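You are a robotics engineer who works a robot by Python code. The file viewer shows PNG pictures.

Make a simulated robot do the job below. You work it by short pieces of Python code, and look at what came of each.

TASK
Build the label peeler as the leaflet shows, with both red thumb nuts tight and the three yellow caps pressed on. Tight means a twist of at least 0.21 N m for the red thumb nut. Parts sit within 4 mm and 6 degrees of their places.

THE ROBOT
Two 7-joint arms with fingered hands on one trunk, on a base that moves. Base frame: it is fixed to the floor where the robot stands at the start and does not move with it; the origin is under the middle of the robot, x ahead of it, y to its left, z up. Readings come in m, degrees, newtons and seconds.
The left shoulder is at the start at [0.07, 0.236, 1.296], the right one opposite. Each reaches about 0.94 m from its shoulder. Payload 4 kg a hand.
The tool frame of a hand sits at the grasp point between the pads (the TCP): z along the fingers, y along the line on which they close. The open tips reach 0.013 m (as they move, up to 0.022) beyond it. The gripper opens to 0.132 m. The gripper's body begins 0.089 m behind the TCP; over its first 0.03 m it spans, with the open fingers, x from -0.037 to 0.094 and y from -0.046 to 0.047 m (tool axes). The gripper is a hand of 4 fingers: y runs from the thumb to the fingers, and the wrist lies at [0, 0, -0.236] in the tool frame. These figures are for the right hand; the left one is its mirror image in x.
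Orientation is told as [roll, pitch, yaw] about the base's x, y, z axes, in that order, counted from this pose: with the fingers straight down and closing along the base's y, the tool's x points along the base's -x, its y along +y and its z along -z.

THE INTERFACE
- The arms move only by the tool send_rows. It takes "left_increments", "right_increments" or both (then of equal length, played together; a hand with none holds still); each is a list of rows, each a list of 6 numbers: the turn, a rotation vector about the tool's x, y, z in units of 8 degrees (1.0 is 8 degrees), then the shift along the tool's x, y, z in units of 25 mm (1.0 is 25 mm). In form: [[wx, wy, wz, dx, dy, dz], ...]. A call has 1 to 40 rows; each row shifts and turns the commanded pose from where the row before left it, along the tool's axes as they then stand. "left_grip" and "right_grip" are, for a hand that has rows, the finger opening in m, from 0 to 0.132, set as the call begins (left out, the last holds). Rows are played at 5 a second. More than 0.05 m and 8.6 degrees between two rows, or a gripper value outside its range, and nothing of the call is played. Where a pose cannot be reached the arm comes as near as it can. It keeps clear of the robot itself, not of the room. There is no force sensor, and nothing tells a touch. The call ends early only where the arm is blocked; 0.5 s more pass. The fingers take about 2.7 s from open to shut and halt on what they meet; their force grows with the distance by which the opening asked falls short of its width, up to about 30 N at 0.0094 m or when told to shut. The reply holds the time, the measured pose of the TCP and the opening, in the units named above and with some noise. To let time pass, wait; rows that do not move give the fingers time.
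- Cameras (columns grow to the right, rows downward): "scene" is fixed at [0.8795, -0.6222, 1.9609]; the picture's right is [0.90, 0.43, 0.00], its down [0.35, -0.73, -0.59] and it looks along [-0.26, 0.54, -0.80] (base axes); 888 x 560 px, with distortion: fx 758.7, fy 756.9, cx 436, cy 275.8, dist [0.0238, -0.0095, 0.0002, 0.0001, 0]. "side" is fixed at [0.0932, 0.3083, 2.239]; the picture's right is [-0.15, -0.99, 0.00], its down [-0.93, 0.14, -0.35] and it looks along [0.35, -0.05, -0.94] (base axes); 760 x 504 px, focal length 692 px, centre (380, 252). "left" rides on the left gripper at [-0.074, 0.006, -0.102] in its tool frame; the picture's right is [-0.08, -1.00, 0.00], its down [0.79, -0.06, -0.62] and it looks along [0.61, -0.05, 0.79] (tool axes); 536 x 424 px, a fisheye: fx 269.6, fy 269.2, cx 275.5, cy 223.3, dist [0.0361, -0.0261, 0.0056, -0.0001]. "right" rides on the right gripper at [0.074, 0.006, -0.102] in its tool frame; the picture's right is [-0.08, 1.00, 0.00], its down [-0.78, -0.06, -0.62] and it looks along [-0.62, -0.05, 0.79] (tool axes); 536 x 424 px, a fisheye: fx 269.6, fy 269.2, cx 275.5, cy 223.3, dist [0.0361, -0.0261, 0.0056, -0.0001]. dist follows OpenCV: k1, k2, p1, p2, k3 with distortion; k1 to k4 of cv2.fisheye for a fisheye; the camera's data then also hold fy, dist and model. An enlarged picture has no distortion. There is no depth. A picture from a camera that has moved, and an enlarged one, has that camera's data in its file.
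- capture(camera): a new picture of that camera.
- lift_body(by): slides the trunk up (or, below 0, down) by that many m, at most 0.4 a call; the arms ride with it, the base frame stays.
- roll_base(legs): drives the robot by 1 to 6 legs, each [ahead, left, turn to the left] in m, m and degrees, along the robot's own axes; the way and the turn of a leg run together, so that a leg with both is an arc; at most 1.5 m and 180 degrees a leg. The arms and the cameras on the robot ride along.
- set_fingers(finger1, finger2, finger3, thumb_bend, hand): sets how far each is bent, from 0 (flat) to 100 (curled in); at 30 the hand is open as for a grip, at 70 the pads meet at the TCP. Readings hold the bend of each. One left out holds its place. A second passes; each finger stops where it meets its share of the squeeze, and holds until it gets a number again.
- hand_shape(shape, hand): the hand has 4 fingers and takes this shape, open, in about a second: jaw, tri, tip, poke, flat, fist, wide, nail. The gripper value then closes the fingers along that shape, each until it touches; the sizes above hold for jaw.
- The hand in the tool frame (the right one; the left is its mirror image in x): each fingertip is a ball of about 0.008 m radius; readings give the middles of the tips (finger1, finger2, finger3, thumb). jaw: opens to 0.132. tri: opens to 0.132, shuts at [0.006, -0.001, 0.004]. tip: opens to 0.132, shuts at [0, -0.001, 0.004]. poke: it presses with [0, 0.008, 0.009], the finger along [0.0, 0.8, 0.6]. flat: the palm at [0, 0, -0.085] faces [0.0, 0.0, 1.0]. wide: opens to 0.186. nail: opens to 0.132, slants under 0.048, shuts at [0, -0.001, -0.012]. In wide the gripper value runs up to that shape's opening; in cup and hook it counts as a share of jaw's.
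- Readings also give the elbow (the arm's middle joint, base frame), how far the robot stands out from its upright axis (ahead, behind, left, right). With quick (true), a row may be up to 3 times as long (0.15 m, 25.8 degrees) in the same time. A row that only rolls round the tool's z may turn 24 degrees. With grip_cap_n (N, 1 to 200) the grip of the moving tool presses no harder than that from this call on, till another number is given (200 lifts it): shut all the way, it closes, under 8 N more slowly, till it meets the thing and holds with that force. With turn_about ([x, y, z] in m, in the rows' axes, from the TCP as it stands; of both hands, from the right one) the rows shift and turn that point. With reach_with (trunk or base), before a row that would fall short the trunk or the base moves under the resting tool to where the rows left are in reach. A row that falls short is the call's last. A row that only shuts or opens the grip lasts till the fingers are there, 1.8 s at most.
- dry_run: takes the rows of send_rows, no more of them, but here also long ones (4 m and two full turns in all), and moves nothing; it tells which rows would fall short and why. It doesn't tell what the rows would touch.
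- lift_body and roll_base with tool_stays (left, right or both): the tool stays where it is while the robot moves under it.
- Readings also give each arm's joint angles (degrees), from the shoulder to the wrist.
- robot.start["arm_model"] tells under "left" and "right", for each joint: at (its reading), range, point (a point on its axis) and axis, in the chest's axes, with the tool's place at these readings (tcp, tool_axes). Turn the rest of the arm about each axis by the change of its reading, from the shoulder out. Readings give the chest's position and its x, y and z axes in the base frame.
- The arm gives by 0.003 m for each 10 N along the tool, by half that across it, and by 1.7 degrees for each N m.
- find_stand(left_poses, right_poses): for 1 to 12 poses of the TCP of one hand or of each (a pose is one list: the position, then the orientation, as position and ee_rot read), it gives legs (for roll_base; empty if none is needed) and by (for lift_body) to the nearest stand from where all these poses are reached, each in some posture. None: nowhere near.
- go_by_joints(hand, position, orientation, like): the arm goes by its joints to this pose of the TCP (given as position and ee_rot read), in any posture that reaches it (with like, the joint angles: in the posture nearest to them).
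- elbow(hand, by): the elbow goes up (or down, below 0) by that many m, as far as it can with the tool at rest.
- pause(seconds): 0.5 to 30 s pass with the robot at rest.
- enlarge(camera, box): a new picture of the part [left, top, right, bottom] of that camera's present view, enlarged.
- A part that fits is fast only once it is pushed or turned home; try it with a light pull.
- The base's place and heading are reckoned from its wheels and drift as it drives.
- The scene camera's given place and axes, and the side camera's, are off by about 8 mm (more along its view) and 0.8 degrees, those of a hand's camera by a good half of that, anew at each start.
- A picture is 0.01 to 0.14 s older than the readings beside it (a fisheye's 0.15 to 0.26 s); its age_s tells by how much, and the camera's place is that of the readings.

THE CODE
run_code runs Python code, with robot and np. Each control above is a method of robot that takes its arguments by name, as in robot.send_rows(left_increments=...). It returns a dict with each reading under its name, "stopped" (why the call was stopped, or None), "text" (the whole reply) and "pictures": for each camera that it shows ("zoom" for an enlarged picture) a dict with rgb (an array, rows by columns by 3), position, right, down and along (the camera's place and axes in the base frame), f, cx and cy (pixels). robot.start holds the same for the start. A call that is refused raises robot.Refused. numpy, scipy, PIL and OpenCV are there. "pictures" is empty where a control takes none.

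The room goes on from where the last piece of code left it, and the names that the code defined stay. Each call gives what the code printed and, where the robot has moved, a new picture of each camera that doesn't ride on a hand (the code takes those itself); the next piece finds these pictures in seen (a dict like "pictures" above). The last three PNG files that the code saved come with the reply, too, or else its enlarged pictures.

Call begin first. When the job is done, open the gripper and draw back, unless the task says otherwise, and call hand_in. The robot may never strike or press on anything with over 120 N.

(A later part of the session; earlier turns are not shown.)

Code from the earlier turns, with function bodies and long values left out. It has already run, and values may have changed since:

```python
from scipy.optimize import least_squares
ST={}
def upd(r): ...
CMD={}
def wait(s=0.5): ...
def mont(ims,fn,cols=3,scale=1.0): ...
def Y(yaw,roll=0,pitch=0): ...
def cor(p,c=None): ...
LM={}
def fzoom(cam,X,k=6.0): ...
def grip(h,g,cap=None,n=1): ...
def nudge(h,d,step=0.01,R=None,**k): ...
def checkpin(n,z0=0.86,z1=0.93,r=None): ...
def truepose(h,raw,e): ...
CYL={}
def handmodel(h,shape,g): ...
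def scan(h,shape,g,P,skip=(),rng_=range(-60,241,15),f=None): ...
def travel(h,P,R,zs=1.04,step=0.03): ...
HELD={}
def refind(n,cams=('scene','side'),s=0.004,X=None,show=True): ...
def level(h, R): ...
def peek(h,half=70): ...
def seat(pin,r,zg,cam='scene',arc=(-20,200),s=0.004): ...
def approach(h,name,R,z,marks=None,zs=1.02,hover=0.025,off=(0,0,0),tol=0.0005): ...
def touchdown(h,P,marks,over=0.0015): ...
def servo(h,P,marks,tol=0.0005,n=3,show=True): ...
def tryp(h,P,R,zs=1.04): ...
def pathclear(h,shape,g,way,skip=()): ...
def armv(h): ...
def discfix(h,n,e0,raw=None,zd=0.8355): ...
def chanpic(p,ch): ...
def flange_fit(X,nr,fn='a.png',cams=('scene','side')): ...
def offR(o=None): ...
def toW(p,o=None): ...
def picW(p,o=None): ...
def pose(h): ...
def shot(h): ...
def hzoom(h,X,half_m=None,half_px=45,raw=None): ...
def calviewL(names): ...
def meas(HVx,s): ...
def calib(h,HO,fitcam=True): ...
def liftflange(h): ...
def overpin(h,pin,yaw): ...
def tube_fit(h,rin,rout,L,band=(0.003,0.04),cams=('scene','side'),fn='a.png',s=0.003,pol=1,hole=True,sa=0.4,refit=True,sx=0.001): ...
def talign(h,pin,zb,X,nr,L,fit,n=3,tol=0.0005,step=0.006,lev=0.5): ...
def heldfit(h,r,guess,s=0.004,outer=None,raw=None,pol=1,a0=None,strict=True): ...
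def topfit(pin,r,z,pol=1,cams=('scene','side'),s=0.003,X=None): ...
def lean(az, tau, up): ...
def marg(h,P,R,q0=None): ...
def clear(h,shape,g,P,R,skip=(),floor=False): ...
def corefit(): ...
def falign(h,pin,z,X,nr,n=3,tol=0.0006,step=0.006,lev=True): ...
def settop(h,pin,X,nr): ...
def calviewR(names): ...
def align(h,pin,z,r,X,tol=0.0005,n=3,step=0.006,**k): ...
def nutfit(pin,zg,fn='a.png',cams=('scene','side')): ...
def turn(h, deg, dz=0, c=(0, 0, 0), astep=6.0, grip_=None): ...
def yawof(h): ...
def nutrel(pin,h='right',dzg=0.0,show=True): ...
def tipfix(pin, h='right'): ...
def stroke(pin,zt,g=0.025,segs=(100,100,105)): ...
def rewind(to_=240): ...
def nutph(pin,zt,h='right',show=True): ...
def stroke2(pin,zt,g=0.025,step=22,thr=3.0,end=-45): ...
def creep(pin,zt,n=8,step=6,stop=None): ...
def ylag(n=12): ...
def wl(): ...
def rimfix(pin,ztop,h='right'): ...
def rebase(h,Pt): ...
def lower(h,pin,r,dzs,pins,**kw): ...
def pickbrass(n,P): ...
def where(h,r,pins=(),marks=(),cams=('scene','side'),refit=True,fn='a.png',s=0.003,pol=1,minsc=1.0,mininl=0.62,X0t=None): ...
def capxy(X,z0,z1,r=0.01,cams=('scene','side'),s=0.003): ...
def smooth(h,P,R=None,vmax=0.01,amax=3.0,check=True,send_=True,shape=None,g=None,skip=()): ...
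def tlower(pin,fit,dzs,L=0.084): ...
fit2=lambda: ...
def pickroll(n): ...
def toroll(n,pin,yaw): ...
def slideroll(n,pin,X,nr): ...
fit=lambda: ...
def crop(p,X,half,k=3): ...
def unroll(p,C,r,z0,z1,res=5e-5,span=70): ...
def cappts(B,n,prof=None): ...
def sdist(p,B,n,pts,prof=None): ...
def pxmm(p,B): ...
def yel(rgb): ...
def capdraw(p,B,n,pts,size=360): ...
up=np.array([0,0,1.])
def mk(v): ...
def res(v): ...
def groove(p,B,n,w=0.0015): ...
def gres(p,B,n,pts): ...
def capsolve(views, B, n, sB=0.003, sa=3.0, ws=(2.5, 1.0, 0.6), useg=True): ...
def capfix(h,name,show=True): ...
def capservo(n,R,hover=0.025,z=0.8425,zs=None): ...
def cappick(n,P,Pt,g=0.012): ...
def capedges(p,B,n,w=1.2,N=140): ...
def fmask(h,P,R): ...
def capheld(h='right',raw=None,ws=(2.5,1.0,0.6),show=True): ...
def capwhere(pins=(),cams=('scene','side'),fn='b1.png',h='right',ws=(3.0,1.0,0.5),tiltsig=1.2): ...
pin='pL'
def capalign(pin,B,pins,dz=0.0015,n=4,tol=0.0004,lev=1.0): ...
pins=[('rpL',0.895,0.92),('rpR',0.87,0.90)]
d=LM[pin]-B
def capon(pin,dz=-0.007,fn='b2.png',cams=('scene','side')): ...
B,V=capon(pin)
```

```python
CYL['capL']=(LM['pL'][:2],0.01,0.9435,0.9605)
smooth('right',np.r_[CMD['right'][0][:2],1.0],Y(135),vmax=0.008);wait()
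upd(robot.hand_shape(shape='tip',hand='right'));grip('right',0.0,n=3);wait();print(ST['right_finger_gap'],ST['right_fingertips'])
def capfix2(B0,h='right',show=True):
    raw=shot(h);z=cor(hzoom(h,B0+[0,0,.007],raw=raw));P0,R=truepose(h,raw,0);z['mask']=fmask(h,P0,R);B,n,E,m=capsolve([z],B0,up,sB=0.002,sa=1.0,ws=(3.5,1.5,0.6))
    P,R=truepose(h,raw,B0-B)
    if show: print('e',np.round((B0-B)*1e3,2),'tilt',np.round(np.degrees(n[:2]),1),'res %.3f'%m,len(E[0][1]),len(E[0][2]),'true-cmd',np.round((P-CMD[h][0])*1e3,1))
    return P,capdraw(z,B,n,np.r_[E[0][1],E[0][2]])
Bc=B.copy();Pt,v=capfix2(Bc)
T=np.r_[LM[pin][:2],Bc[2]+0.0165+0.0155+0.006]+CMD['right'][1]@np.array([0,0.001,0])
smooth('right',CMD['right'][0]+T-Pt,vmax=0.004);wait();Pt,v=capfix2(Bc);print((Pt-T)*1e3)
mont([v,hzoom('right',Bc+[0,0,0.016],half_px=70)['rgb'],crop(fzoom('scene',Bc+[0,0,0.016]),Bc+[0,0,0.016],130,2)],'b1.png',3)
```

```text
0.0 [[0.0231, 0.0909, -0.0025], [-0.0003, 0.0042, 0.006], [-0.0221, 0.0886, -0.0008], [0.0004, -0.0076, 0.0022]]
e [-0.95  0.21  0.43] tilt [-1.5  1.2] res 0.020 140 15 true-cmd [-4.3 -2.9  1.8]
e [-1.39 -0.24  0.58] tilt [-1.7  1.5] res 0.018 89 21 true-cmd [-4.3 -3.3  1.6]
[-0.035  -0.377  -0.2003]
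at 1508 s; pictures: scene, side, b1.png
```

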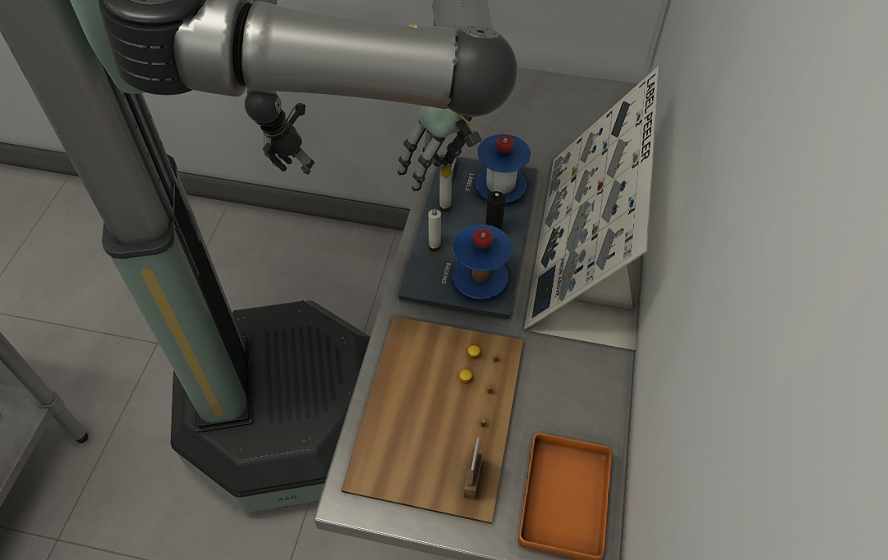

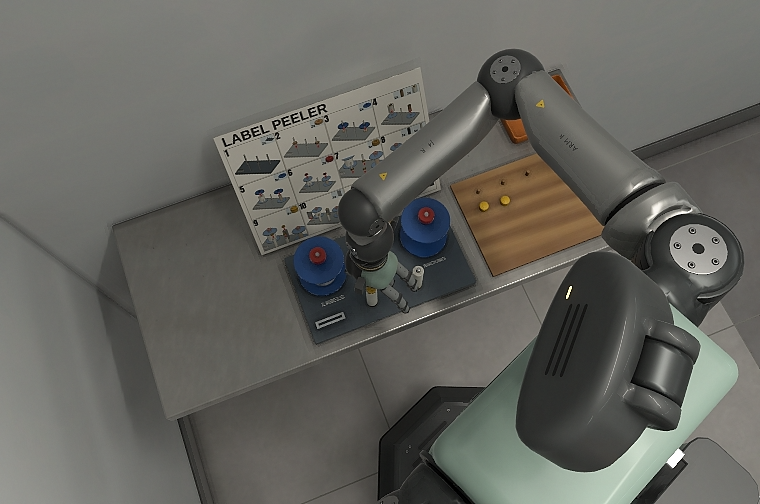

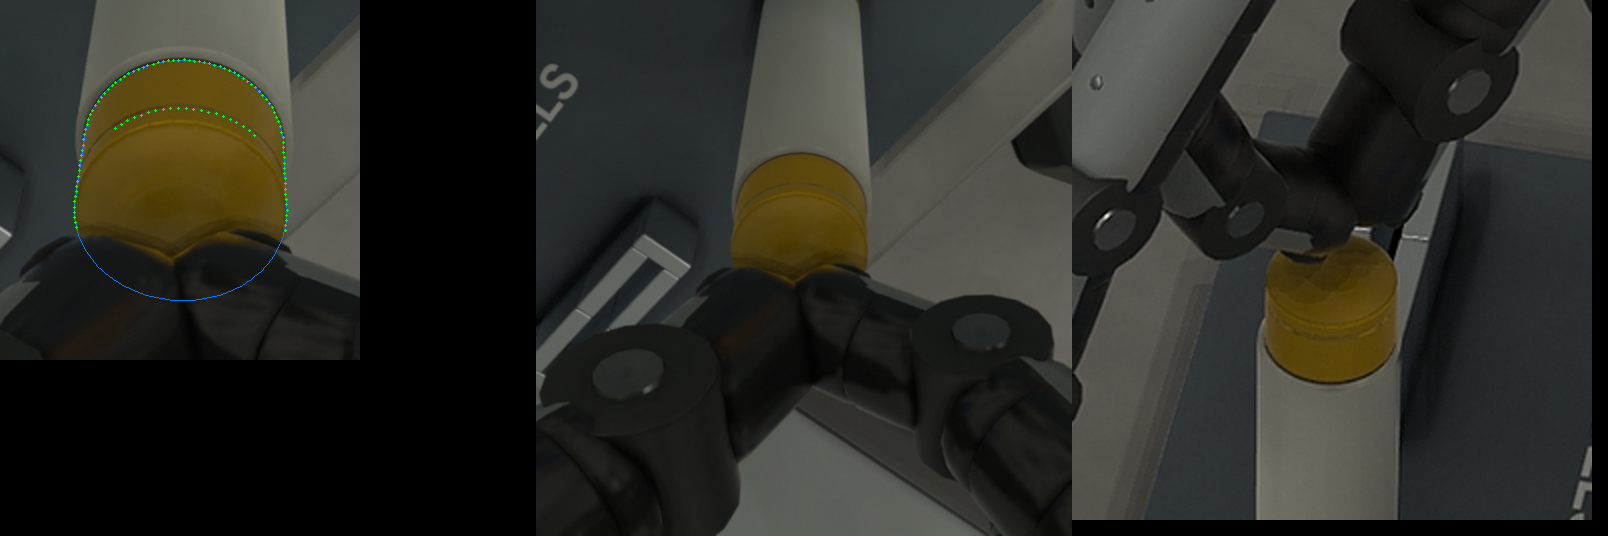

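```python
nudge('right',CMD['right'][1]@np.array([0,-0.002,0]));wait()
def zgive(): return (pose('right')[0]-CMD['right'][0])[2]
z0=zgive();c0=CMD['right'][0].copy();log=[]
for i in range(9):
    nudge('right',[0,0,-0.002],step=0.001);wait();g=zgive()-z0;T_=np.array(ST['right_fingertips'])
    print('down %.0f  give %.1f mm (~%.0f N)'%((c0-CMD['right'][0])[2]*1e3,g*1e3,g/0.0003),np.round(T_[[1,3]]*1e3,1).tolist(),np.round((pose('right')[0]-CMD['right'][0])*1e3,1))
    if g>0.008 or T_[1,2]<-0.002: break
mont([hzoom('right',Bc+[0,0,0.016],half_px=70)['rgb'],crop(fzoom('scene',Bc+[0,0,0.016]),Bc+[0,0,0.016],130,2)],'b1.png',3)
```

```text
down 2  give -0.7 mm (~-2 N) [[-0.3, 4.2, 6.0], [0.4, -7.6, 2.2]] [-4.  -2.6  2.3]
down 4  give -0.8 mm (~-3 N) [[-0.3, 4.2, 6.0], [0.4, -7.6, 2.2]] [-3.1 -2.4  2.2]
down 6  give -0.6 mm (~-2 N) [[-0.3, 4.2, 6.0], [0.4, -7.6, 2.2]] [-1.6 -2.2  2.4]
down 8  give -0.7 mm (~-2 N) [[-0.3, 4.2, 6.0], [0.4, -7.6, 2.2]] [-2.8 -1.3  2.3]
down 10  give 1.0 mm (~3 N) [[0.3, 3.9, 3.5], [0.4, -7.6, 2.2]] [-2.9 -1.3  4. ]
down 12  give 2.9 mm (~10 N) [[0.3, 3.9, 3.5], [0.4, -7.6, 2.2]] [-3.1 -1.5  5.9]
down 14  give 4.6 mm (~15 N) [[0.6, 3.1, 4.4], [0.4, -7.6, 2.2]] [-3.3 -1.8  7.6]
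down 16  give 6.5 mm (~22 N) [[0.6, 3.1, 4.4], [0.4, -7.6, 2.2]] [-3.3 -1.7  9.5]
down 18  give 8.8 mm (~29 N) [[0.0, 2.8, 2.8], [0.4, -7.6, 2.2]] [-3.9 -3.2 11.8]
at 1522 s; pictures: scene, side, b1.png
```

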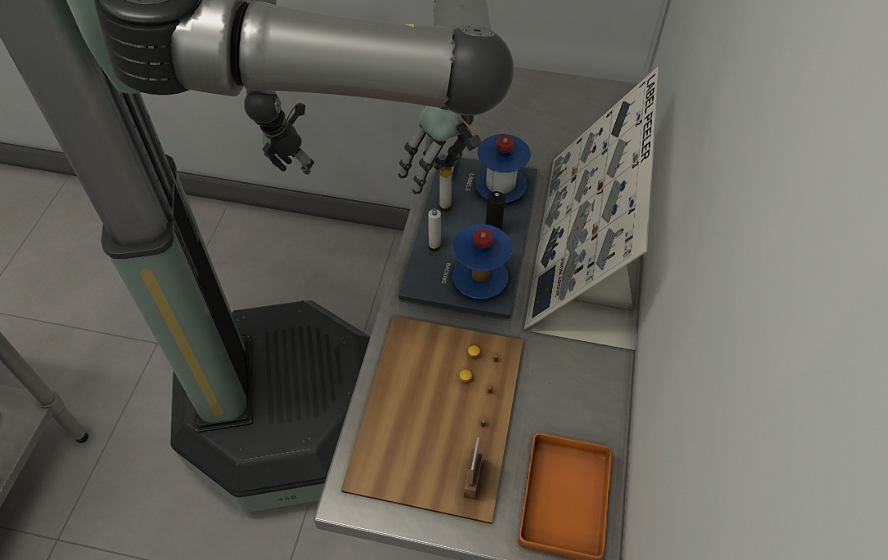

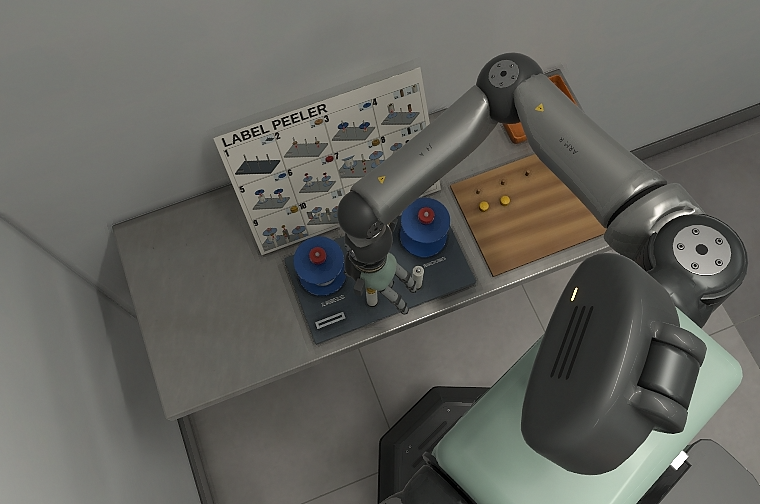

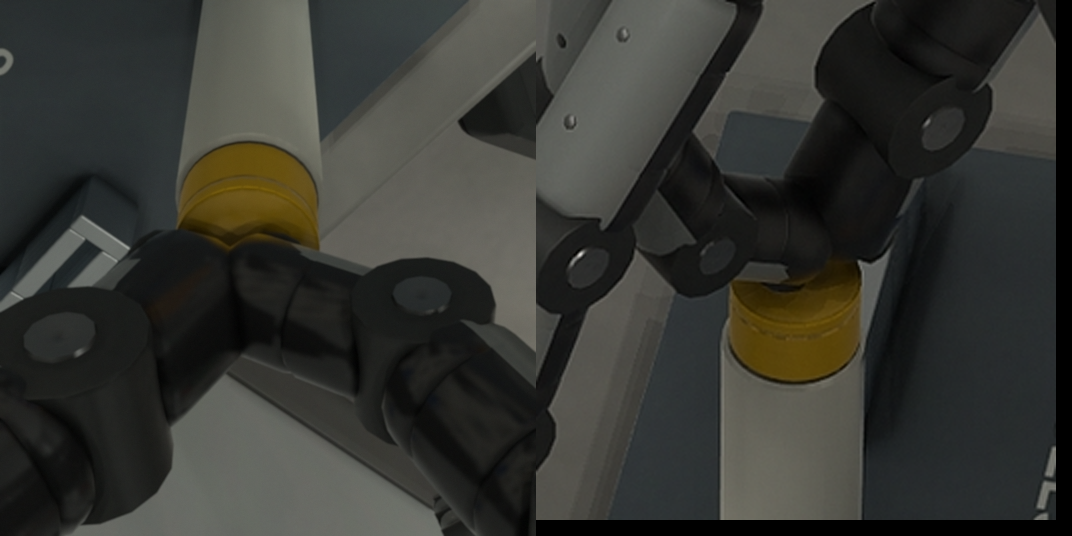

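```python
nudge('right',[0,0,-0.002],step=0.001);wait();print((zgive()-z0)*1e3)
smooth('right',CMD['right'][0]+[0,0,0.06],vmax=0.006);wait();print((zgive()-z0)*1e3)
B,V=capon(pin,dz=-0.0085)
print(checkpin('pR',0.946,0.951))
```

```text
10.300000000001086
-2.2999999999983034
pL cap base [-0.06  0.1  -8.4 ] z 0.9438 tilt [-0.2 -0.4] res 0.039 [140, 140]
[array([-0.05, -0.05, -0.1 ]), array([-0.4, -0.8, -0.4])]
at 1527 s; pictures: scene, side, b2.png
```

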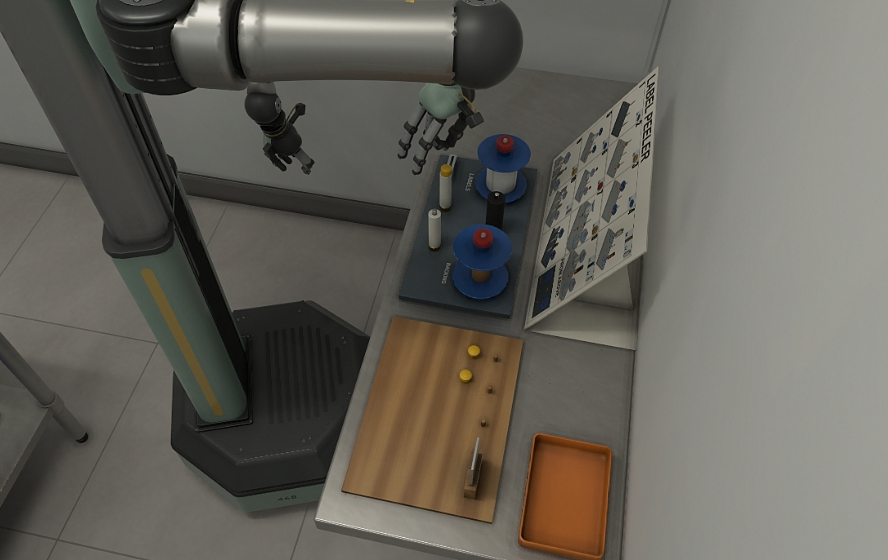

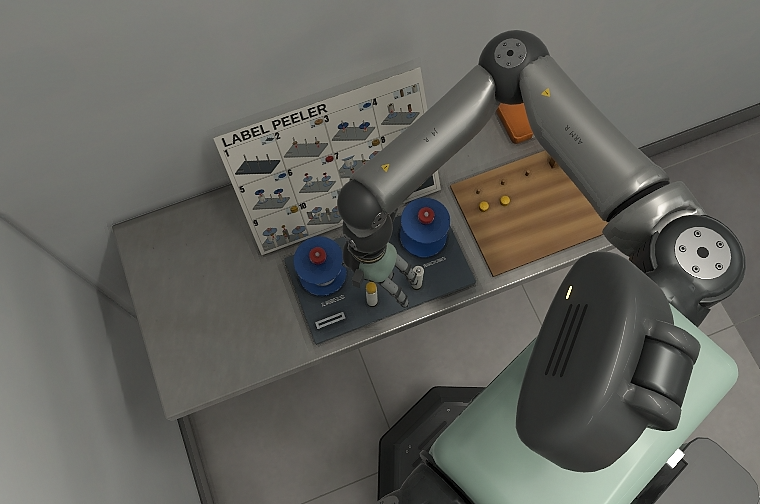

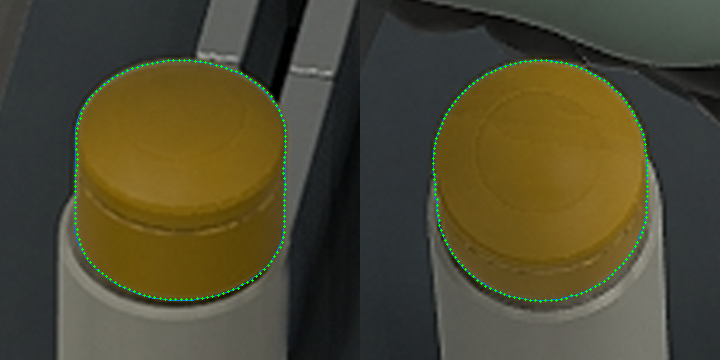

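```python
Bc=B.copy();upd(robot.hand_shape(shape='nail',hand='right'));grip('right',0.028);wait()
def pulltest(pin,Bc,g=0.0145):
    Pt,v=capfix2(Bc);T=np.r_[LM[pin][:2],Bc[2]-0.001]+CMD['right'][1]@np.array([0,0.001,0])
    smooth('right',CMD['right'][0]+T+[0,0,0.004]-Pt,vmax=0.008,shape='nail',g=0.028,skip=(pin,'rol'+pin[1],'cap'+pin[1]));wait();Pt,v=capfix2(Bc)
    nudge('right',T-Pt,step=0.002);wait();Pt,v=capfix2(Bc);print('off',(Pt-T)*1e3)
    grip('right',g,n=3);wait();print(ST['right_finger_gap']);z0=zgive()
    t=lambda:crop(fzoom('scene',Bc+[0,0,0.005]),Bc+[0,0,0.005],90,2.5);ims=[t()]
    for i in range(2):
        nudge('right',[0,0,0.0015],step=0.001);wait();print('give %.1f'%((zgive()-z0)*1e3),ST['right_finger_gap'],np.round(np.array(ST['right_fingertips'])[[1,3]]*1e3,1).tolist());ims.append(t())
        B0=Bc.copy();p=cor(fzoom('scene',B0));P_,R_=pose('right');p['mask']=fmask('right',P_,R_);e=capedges(p,B0,up,w=3.5)
        s=least_squares(lambda x:sdist(p,B0+[0,0,x[0]*1e-3],up,e)/pxmm(p,B0)/0.1,[0.],loss='cauchy');print('   cap rose %.2f mm'%s.x[0],len(e))
    grip('right',0.029,n=2);wait();smooth('right',CMD['right'][0]+[0,0,0.06],vmax=0.01);wait();mont(ims,'b1.png',3)
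pulltest(pin,Bc)
B,V=capon(pin,dz=-0.0085)
```

```text
e [-0.53 -0.73  0.52] tilt [-1.6  1.2] res 0.022 140 10 true-cmd [-4.3 -2.7  1.4]
min clearance (21.1, 'topL')
e [-1.53 -0.33 -0.21] tilt [-1.3  1.1] res 0.052 136 21 true-cmd [-4.9 -1.9  0.8]
e [-1.57  0.77 -1.55] tilt [-1.4  0.8] res 0.057 136 21 true-cmd [-4.9 -2.4  1.1]
off [-0.0173 -0.4849  0.3233]
0.0162
give -1.2 0.0156 [[-0.7, 15.2, -11.1], [-0.1, -19.3, -11.8]]
   cap rose 0.06 mm 85
give -1.7 0.0155 [[-0.7, 15.2, -11.1], [-0.1, -19.3, -11.8]]
   cap rose 0.06 mm 92
pL cap base [-0.06  0.1  -8.41] z 0.9438 tilt [-0.2 -0.4] res 0.046 [140, 124]
at 1545 s; pictures: scene, side, b1.png, b2.png
```

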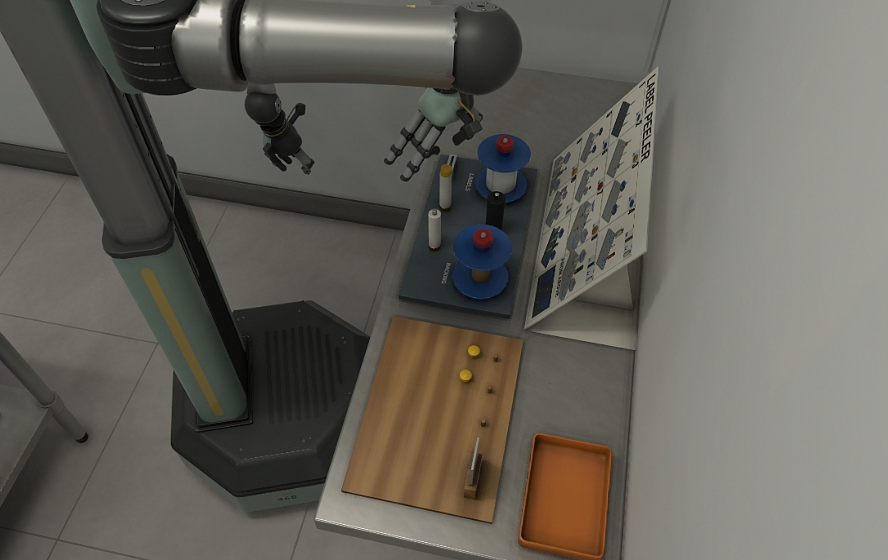

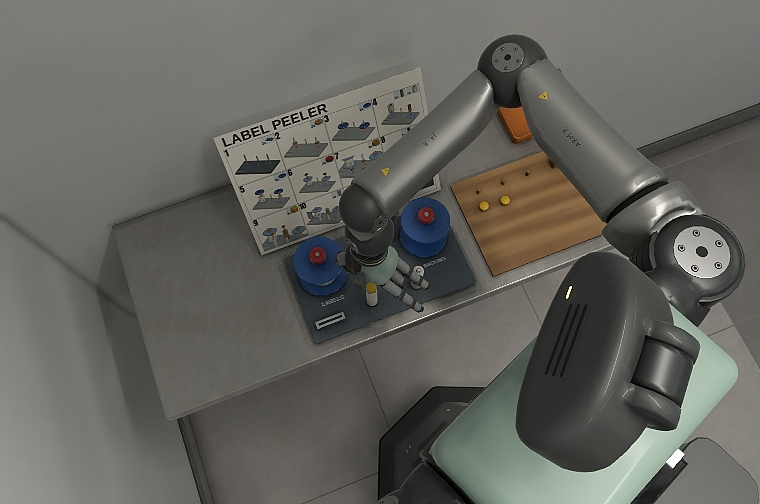

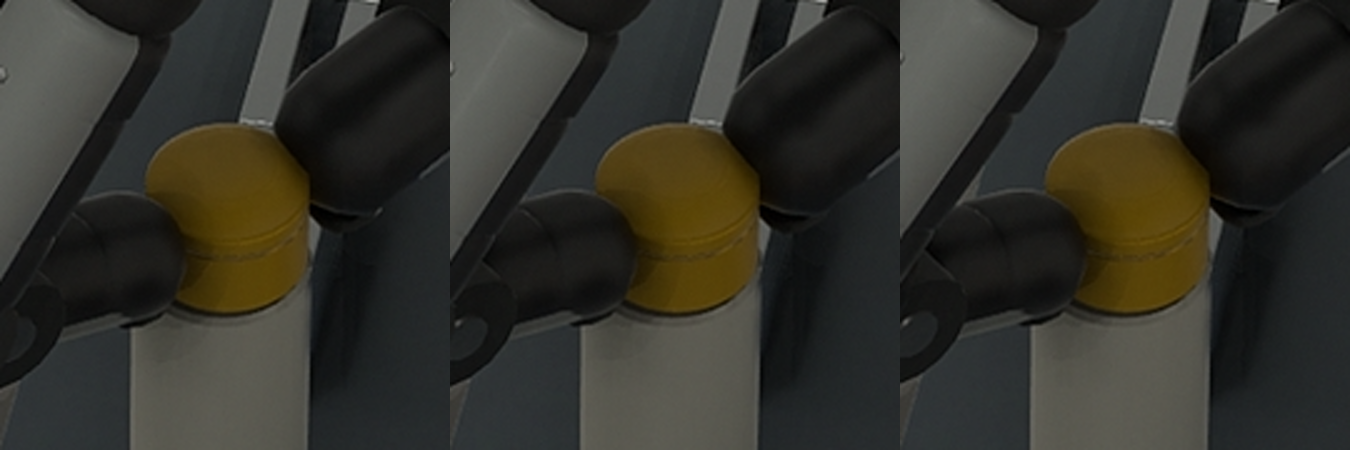

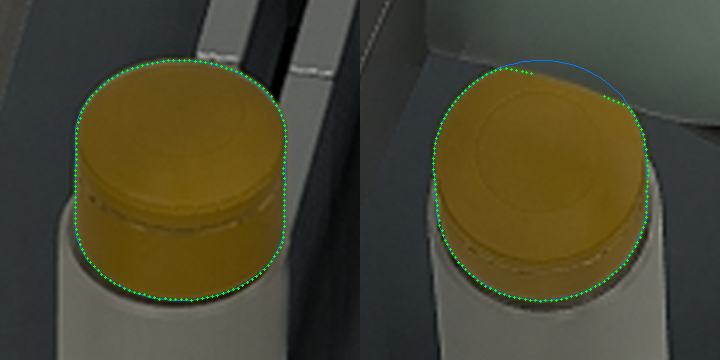

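```python
for gz in(0.0093,0.0091,0.0089,0.0087):
    GZ=gz;print(gz);Pt,v=capfix2(Bc)
for n in['cap2','cap1']:
    P=np.r_[LM[n][:2],0.838];r=[(clear('right','nail',0.027,P,Y(y),skip=(n,))[0],y) for y in range(-70,246,3)];r.sort(reverse=True);print(n,r[:10])
```

```text
0.0093
e [-1.55 -0.79  0.  ] tilt [-1.6  1.4] res 0.016 140 16 true-cmd [-4.6 -2.4  1.2]
0.0091
e [-1.54 -0.79  0.13] tilt [-2.   1.9] res 0.019 140 17 true-cmd [-4.6 -2.4  1.3]
0.0089
e [-1.55 -0.79  0.22] tilt [-2.4  2.2] res 0.020 140 15 true-cmd [-4.6 -2.4  1.4]
0.0087
e [-1.54 -0.78  0.32] tilt [-2.9  2.7] res 0.031 140 17 true-cmd [-4.6 -2.4  1.5]
cap2 [((14.3, 'pegK'), 107), ((13.8, 'white1'), -70), ((12.9, 'white1'), 110), ((12.7, 'white1'), -67), ((12.1, 'pegK'), 104), ((11.9, 'cap1'), 32), ((11.1, 'pegK'), 35), ((10.7, 'white1'), 113), ((10.7, 'white1'), -64), ((10.0, 'pegK'), 101)]
cap1 [((14.3, 'cap2'), 131), ((13.8, 'white1'), 128), ((12.1, 'white1'), 125), ((12.1, 'cap2'), 134), ((10.4, 'white1'), 122), ((9.9, 'cap2'), 137), ((9.8, 'pegK'), 212), ((9.7, 'cap2'), 209), ((8.7, 'white1'), 119), ((7.7, 'cap2'), 140)]
at 1545 s; pictures: 3405_zoom.png, 3407_zoom.png, 3409_zoom.png
```

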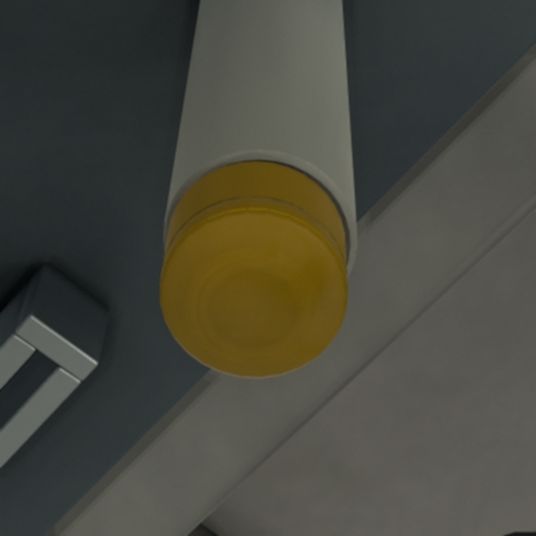

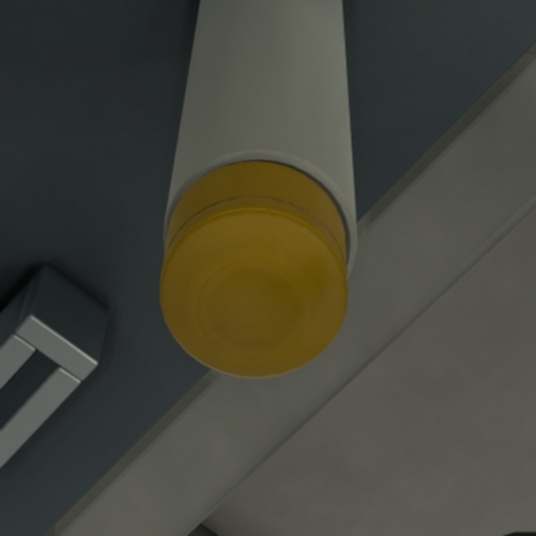

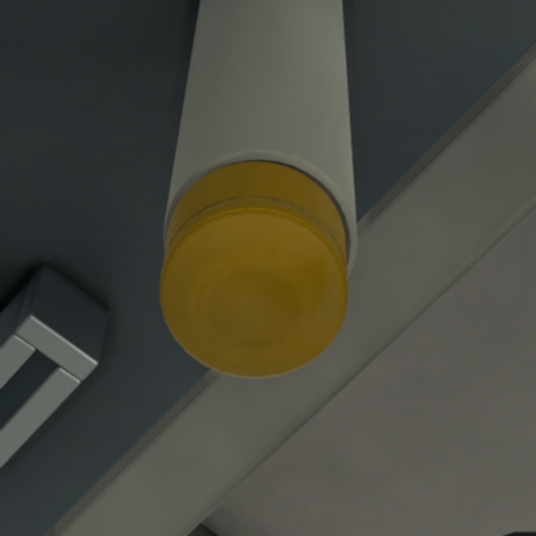

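```python
GZ=0.0093
rebase('right',Pt);grip('right',0.027)
P,Pt,v=capservo('cap2',Y(107),zs=1.01)
mont([v,hzoom('right',np.r_[LM['cap2'][:2],0.85],half_px=100)['rgb']],'b2.png',2)
assert np.abs((P-Pt)[:2]).max()<0.0015
cappick('cap2',P,Pt)
```

```text
e [-2.37 -1.28  0.17] tilt [ 0.1 -0. ] res 0.018 140 21 true-cmd [ 0.5 -1.6 -2.8]
e [-0.39 -0.35 -0.75] tilt [ 0.2 -0.6] res 0.013 133 21 true-cmd [-0.1  1.  -3.1]
  off [-0.62  2.62 -0.3 ]
e [-1.4  -1.12  0.28] tilt [ 0.  -0.5] res 0.019 134 21 true-cmd [ 0.   1.1 -2.9]
  off [-0.05  0.82  0.16]
e [-1.33 -1.14  0.37] tilt [ 0.1 -0.5] res 0.019 134 21 true-cmd [-0.1  1.8 -2.7]
  off [-0.11  0.9   0.16]
e [-1.39 -0.67  0.54] tilt [ 0.2 -0.6] res 0.015 131 21 true-cmd [ 0.5  2.6 -0.3]
[ 0.6683 -0.058   0.8392] [[0.0232, 0.1029, -0.0132], [0.0005, 0.021, -0.0111], [-0.0227, 0.1008, -0.0106], [0.0007, -0.023, -0.0132]]
0.0142 [[0.0227, 0.0981, -0.0079], [-0.0003, 0.013, -0.0115], [-0.0238, 0.097, -0.0073], [-0.0006, -0.0162, -0.0141]]
cap base at [ 1.33 -1.6  -5.45] tilt tool [-0.5  3.9] world [-2.4 -1.4] res 0.016 57 21 gap 0.0142
cap base at [ 1.73 -1.52 -4.6 ] tilt tool [-2.4  3.1] world [-3.3  0.3] res 0.035 74 21 gap 0.0139
cap base at [ 1.23 -1.65 -3.55] tilt tool [-2.6  2.2] world [-3.   0.7] res 0.039 59 21 gap 0.0141
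[[0.0229, 0.0781, 0.0045], [0.0002, 0.0136, -0.0112], [-0.0224, 0.0881, -0.0013], [0.0002, -0.0186, -0.0133]]
at 1564 s; pictures: scene, side, b2.png, b1.png
```

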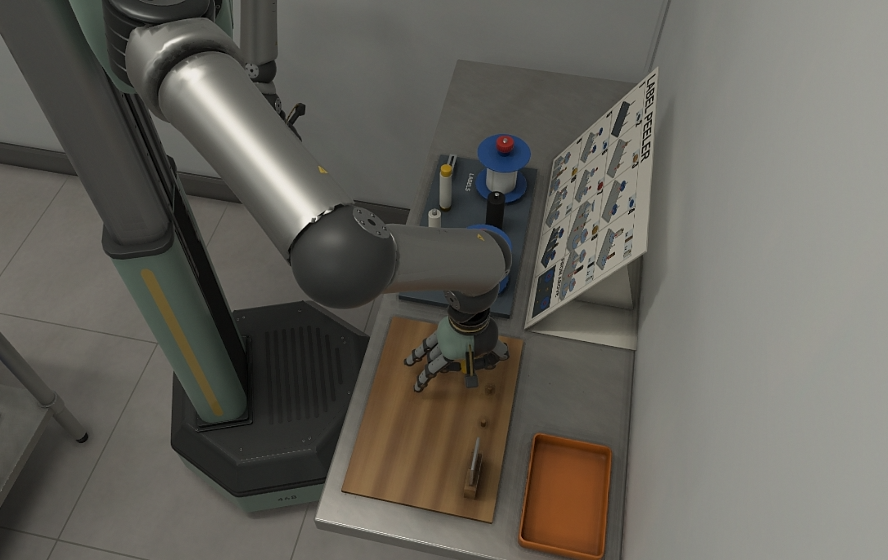

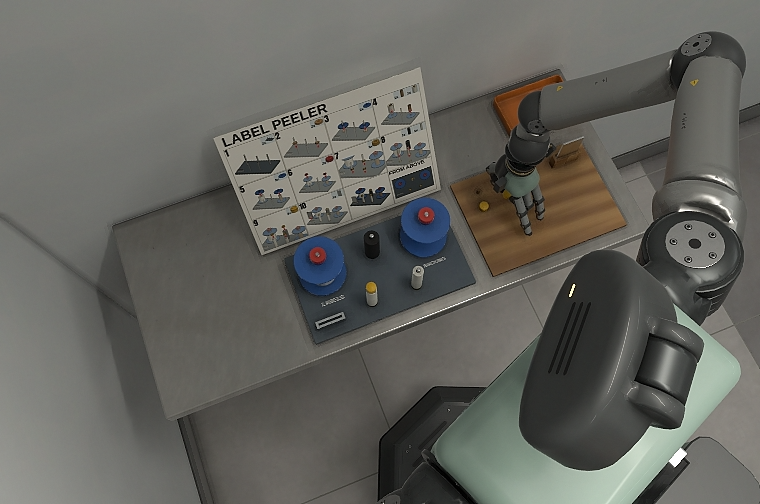

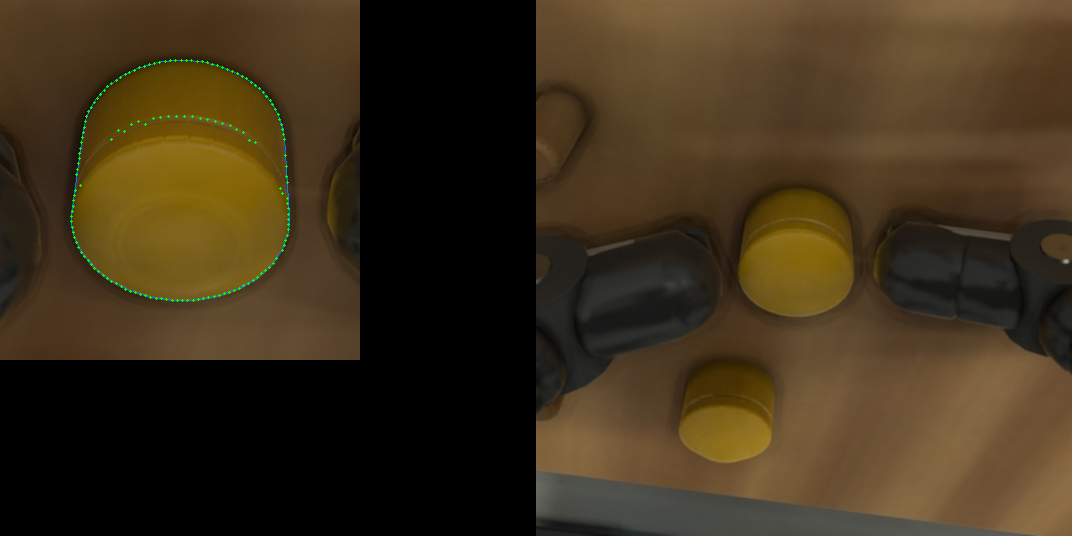

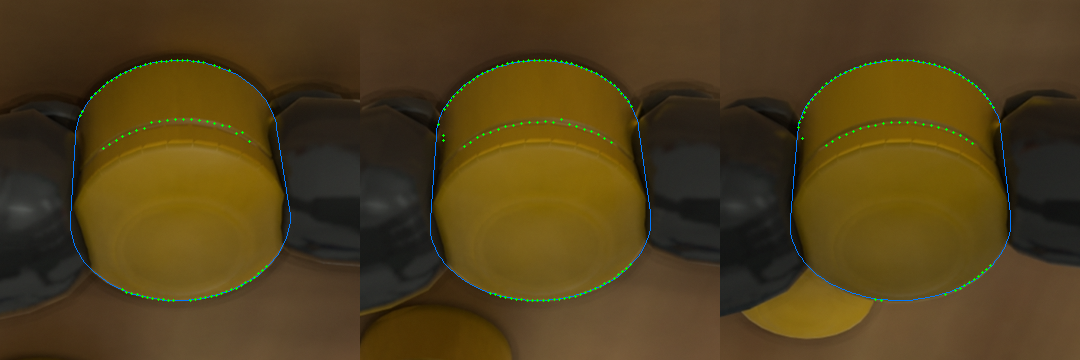

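```python
pin='pM';GZ=0.0098
p=CMD['right'][0];smooth('right',np.r_[p[:2],1.012],vmax=0.008)
R=level('right',Y(120))
smooth('right',np.r_[LM[pin][:2],1.012],R,vmax=0.01,shape='nail',g=0.015);wait();capheld()
R=level('right',Y(120))
smooth('right',LM[pin]+[0.001,0.0,0.011]-R@HELD['right'][0],R,vmax=0.006,shape='nail',g=0.015,skip=('pM','rolM'));wait()
pins=[('rpM',0.895,0.92),('rpL',0.92,0.94),('rpR',0.862,0.88)]
B,nr=capwhere(pins);print((B-LM[pin])*1e3)
mont([shot('right')],'b2.png',1,1.3)
```

```text
min clearance (37.7, 'sB')
cap base at [ 1.06 -1.76 -3.89] tilt tool [-0.2  2.6] world [ 1.6 -2.5] res 0.021 83 21 gap 0.014
min clearance (22.8, 'pR')
cap base at [ 1.28 -1.76 -4.11] tilt tool [-0.4  2.9] world [ 0.1 -0.4] res 0.019 82 21 gap 0.014
  used ['rpM', 'rpR'] [79, 29] x [-0.93 -1.18 -0.32  0.02 -0.03 -0.    0.59] chi [-0.1 -0. ]
[ 0.9257  0.2439 10.4398]
at 1580 s; pictures: scene, side, b1.png, b2.png
```

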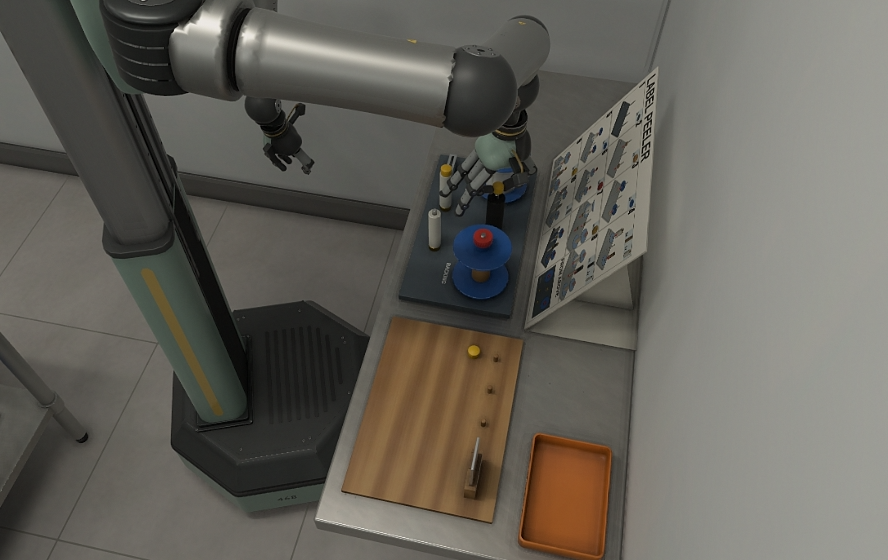

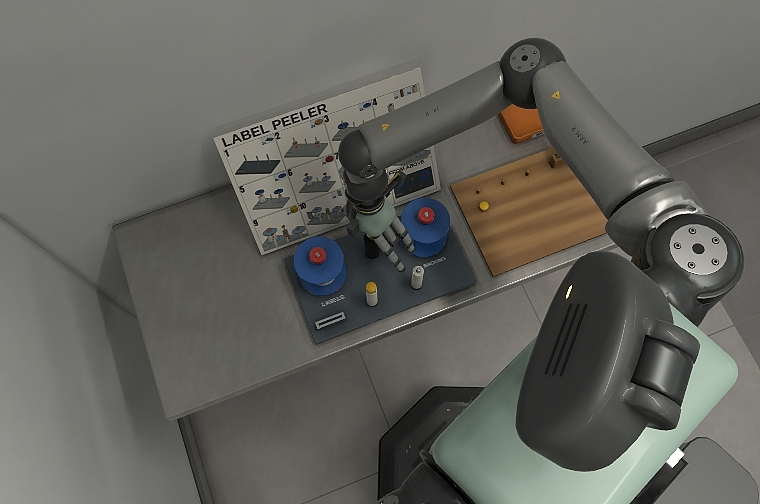

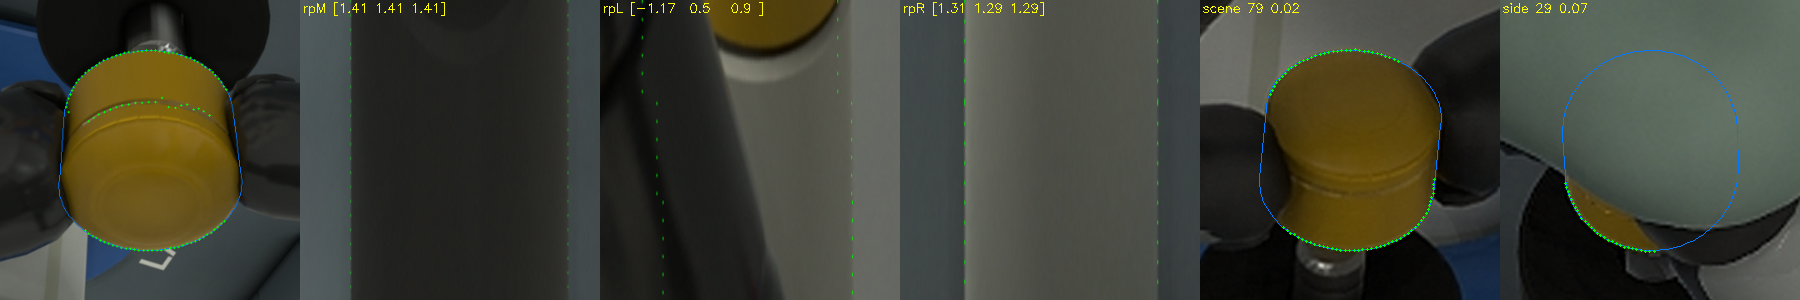

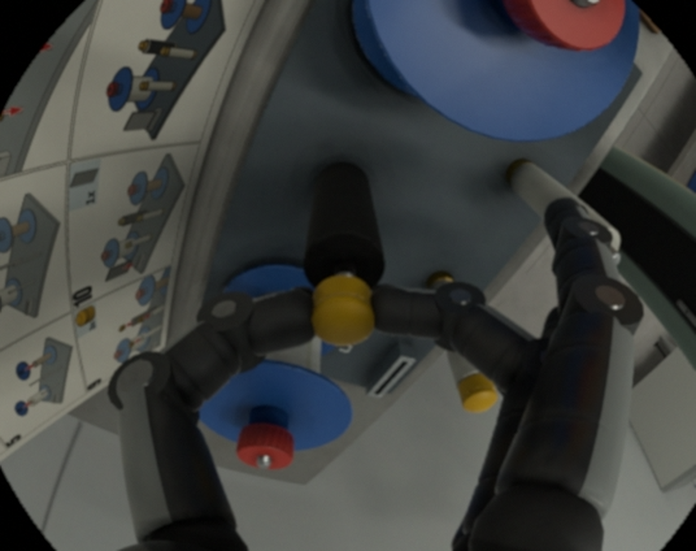

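```python
pins=[('rpM',0.89,0.915),('rpR',0.862,0.88)]
B,nr=capalign(pin,B,pins,dz=0.0018,n=3,tol=0.0006,lev=1.5)
def capdown(pin,B,pins):
    for i in range(7):
        d=LM[pin]-B;g=0.5 if d[2]<0.002 else 0.3
        nudge('right',[d[0]*g,d[1]*g,-0.002],step=0.001);wait();B,nr=capwhere(pins);print('  ->',np.round((B-LM[pin])*1e3,2))
        if np.degrees(np.linalg.norm(nr[:2]))>6 or HELD['right'][0][2]<-0.0052: print('resists');break
        if (B-LM[pin])[2]<-0.0055: break
    return B,nr
assert np.linalg.norm((B-LM[pin])[:2])<0.0011
B,nr=capdown(pin,B,pins)
```

```text
cap base at [ 1.32 -1.8  -4.16] tilt tool [-0.4  3.5] world [-0.1 -0.9] res 0.020 82 21 gap 0.014
  used ['rpM', 'rpR'] [79, 28] x [-0.93 -0.68 -0.98  0.04 -0.04 -0.01  0.78] chi [-0.2 -0. ]
off [ 0.48  0.13 -0.12]
cap base at [ 1.31 -1.8  -4.15] tilt tool [-0.4  3.5] world [-0.2 -0.8] res 0.015 82 21 gap 0.014
  used ['rpM', 'rpR'] [79, 27] x [-1.45  0.2  -0.52  0.03 -0.05  0.01  0.93] chi [-0.3  0. ]
  -> [ 0.02  1.12 -0.3 ]
cap base at [ 1.36 -1.88 -4.18] tilt tool [-0.7  3.8] world [-0.7 -0.9] res 0.018 82 21 gap 0.014
  used ['rpM', 'rpR'] [78, 27] x [-1.55 -0.49 -0.42 -0.06  0.07  0.01  0.77] chi [0.4 0. ]
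  -> [-0.45 -0.18 -2.96]
cap base at [ 1.22 -1.86 -3.96] tilt tool [0.1 4.3] world [-0.5 -1.8] res 0.022 84 21 gap 0.0136
  used ['rpM', 'rpR'] [81, 27] x [-0.84 -0.07 -0.99  0.02 -0.02  0.    0.89] chi [-0.1  0. ]
  -> [ 0.03 -0.24 -3.97]
cap base at [ 1.22 -1.84 -3.96] tilt tool [-0.  4.] world [-0.4 -1.5] res 0.022 84 21 gap 0.0136
  used ['rpM', 'rpR'] [81, 27] x [-0.57 -0.44 -0.47  0.02 -0.02 -0.01  0.67] chi [-0.1 -0. ]
  -> [-0.11 -0.29 -6.04]
at 1588 s; pictures: scene, side, b1.png
```

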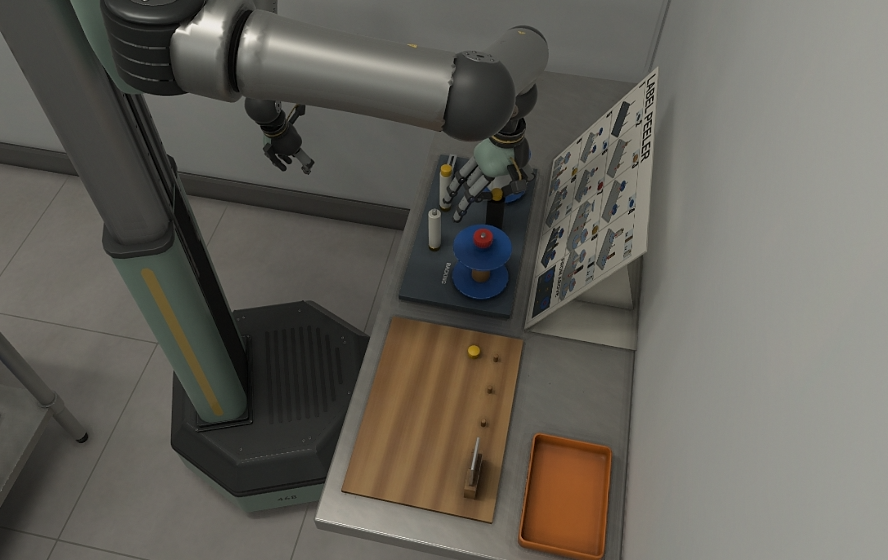

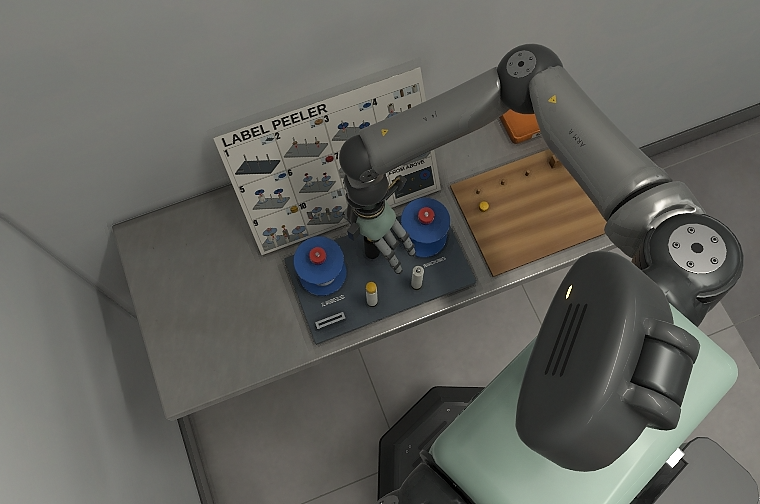

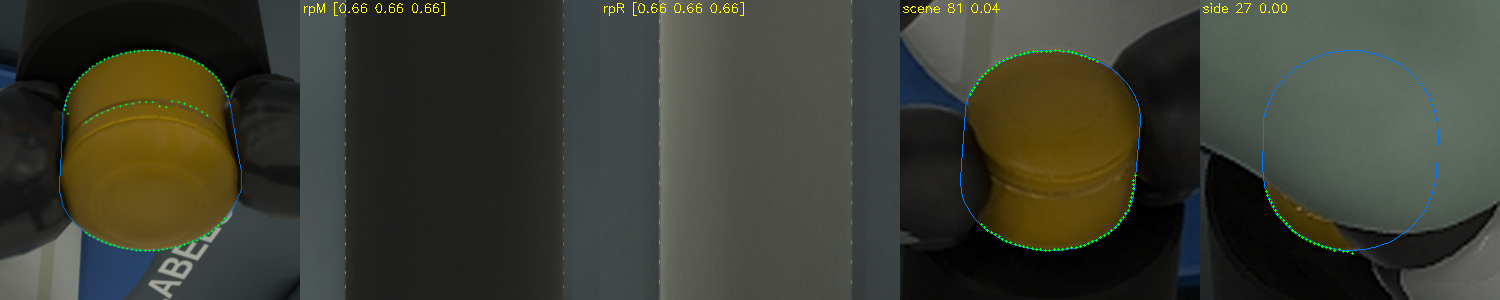

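```python
print(clear('right','nail',0.029,CMD['right'][0],CMD['right'][1],skip=('pM','rolM')))
grip('right',0.029,n=2);wait();smooth('right',CMD['right'][0]+[0,0,0.06],vmax=0.008);wait()
def cappress(pin,yaw):
    Bc,V=capon(pin,dz=-0.008,fn=None);CYL['cap'+pin[1]]=(LM[pin][:2],0.01,0.9435,0.9605)
    assert (Bc-LM[pin])[2]<-0.005
    smooth('right',CMD['right'][0],Y(yaw));upd(robot.hand_shape(shape='tip',hand='right'));grip('right',0.0,n=3);wait();print(ST['right_fingertips'])
    Pt,v=capfix2(Bc);T=np.r_[LM[pin][:2],Bc[2]+0.0165+0.0155+0.003]+CMD['right'][1]@np.array([0,-0.001,0])
    smooth('right',CMD['right'][0]+T-Pt,vmax=0.004);wait();Pt,v=capfix2(Bc);print('off',(Pt-T)*1e3)
    nudge('right',np.r_[(T-Pt)[:2]*0.6,-0.002]);wait();z0=zgive();c0=CMD['right'][0].copy()
    for i in range(10):
        nudge('right',[0,0,-0.002],step=0.001);wait();g=zgive()-z0;T_=np.array(ST['right_fingertips'])
        print('down %.0f  give %.1f mm (~%.0f N)'%((c0-CMD['right'][0])[2]*1e3,g*1e3,g/0.0003),np.round(T_[[1,3]]*1e3,1).tolist())
        if g>0.0095 or T_[1,2]<-0.002: break
    mont([hzoom('right',Bc+[0,0,0.016],half_px=70)['rgb'],crop(fzoom('scene',Bc+[0,0,0.016]),Bc+[0,0,0.016],130,2)],'b3.png',3)
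    smooth('right',CMD['right'][0]+[0,0,0.06],vmax=0.006);wait()
    return capon(pin,dz=-0.0085)[0]
Bc=cappress('pM',120)
```

```text
[(12.1, 'rolR'), (13.5, 'pR')]
pM cap base [-0.12 -0.49 -8.89] z 0.9438 tilt [-0.8  0.3] res 0.009 [140, 128]
[[0.0225, 0.0881, -0.0008], [0.0003, 0.0038, 0.005], [-0.0229, 0.0876, -0.002], [-0.0004, -0.006, 0.0022]]
e [-0.94 -0.44 -0.33] tilt [ 0.6 -0.7] res 0.022 139 17 true-cmd [-0.5  0.2 -2. ]
e [-1.3  -0.09 -0.34] tilt [-0.2  0.3] res 0.024 91 21 true-cmd [ 0.2  0.1 -1.4]
off [ 0.6989 -0.0747  0.5666]
down 2  give -1.2 mm (~-4 N) [[0.3, 3.8, 5.0], [-0.4, -6.0, 2.2]]
down 4  give -0.8 mm (~-3 N) [[0.3, 3.8, 5.0], [-0.4, -6.0, 2.2]]
down 6  give 2.1 mm (~7 N) [[0.3, 3.8, 5.0], [-0.4, -6.0, 2.2]]
down 8  give 3.8 mm (~13 N) [[0.3, 3.8, 5.0], [-0.4, -6.0, 2.2]]
down 10  give 3.4 mm (~11 N) [[0.5, 5.3, 3.8], [-0.5, -6.9, 1.7]]
down 12  give 5.0 mm (~17 N) [[0.5, 5.3, 3.8], [-0.5, -6.9, 1.7]]
down 14  give 7.7 mm (~26 N) [[0.5, 5.3, 3.8], [-0.5, -6.9, 1.7]]
down 16  give 9.3 mm (~31 N) [[-0.8, 4.5, 3.1], [-0.5, -6.9, 1.7]]
down 18  give 9.7 mm (~32 N) [[0.6, 2.9, 2.9], [0.0, -8.3, 2.6]]
pM cap base [-0.11 -0.05 -8.68] z 0.9440 tilt [-0.1  0. ] res 0.014 [140, 140]
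at 1621 s; pictures: scene, side, b3.png, b2.png
```

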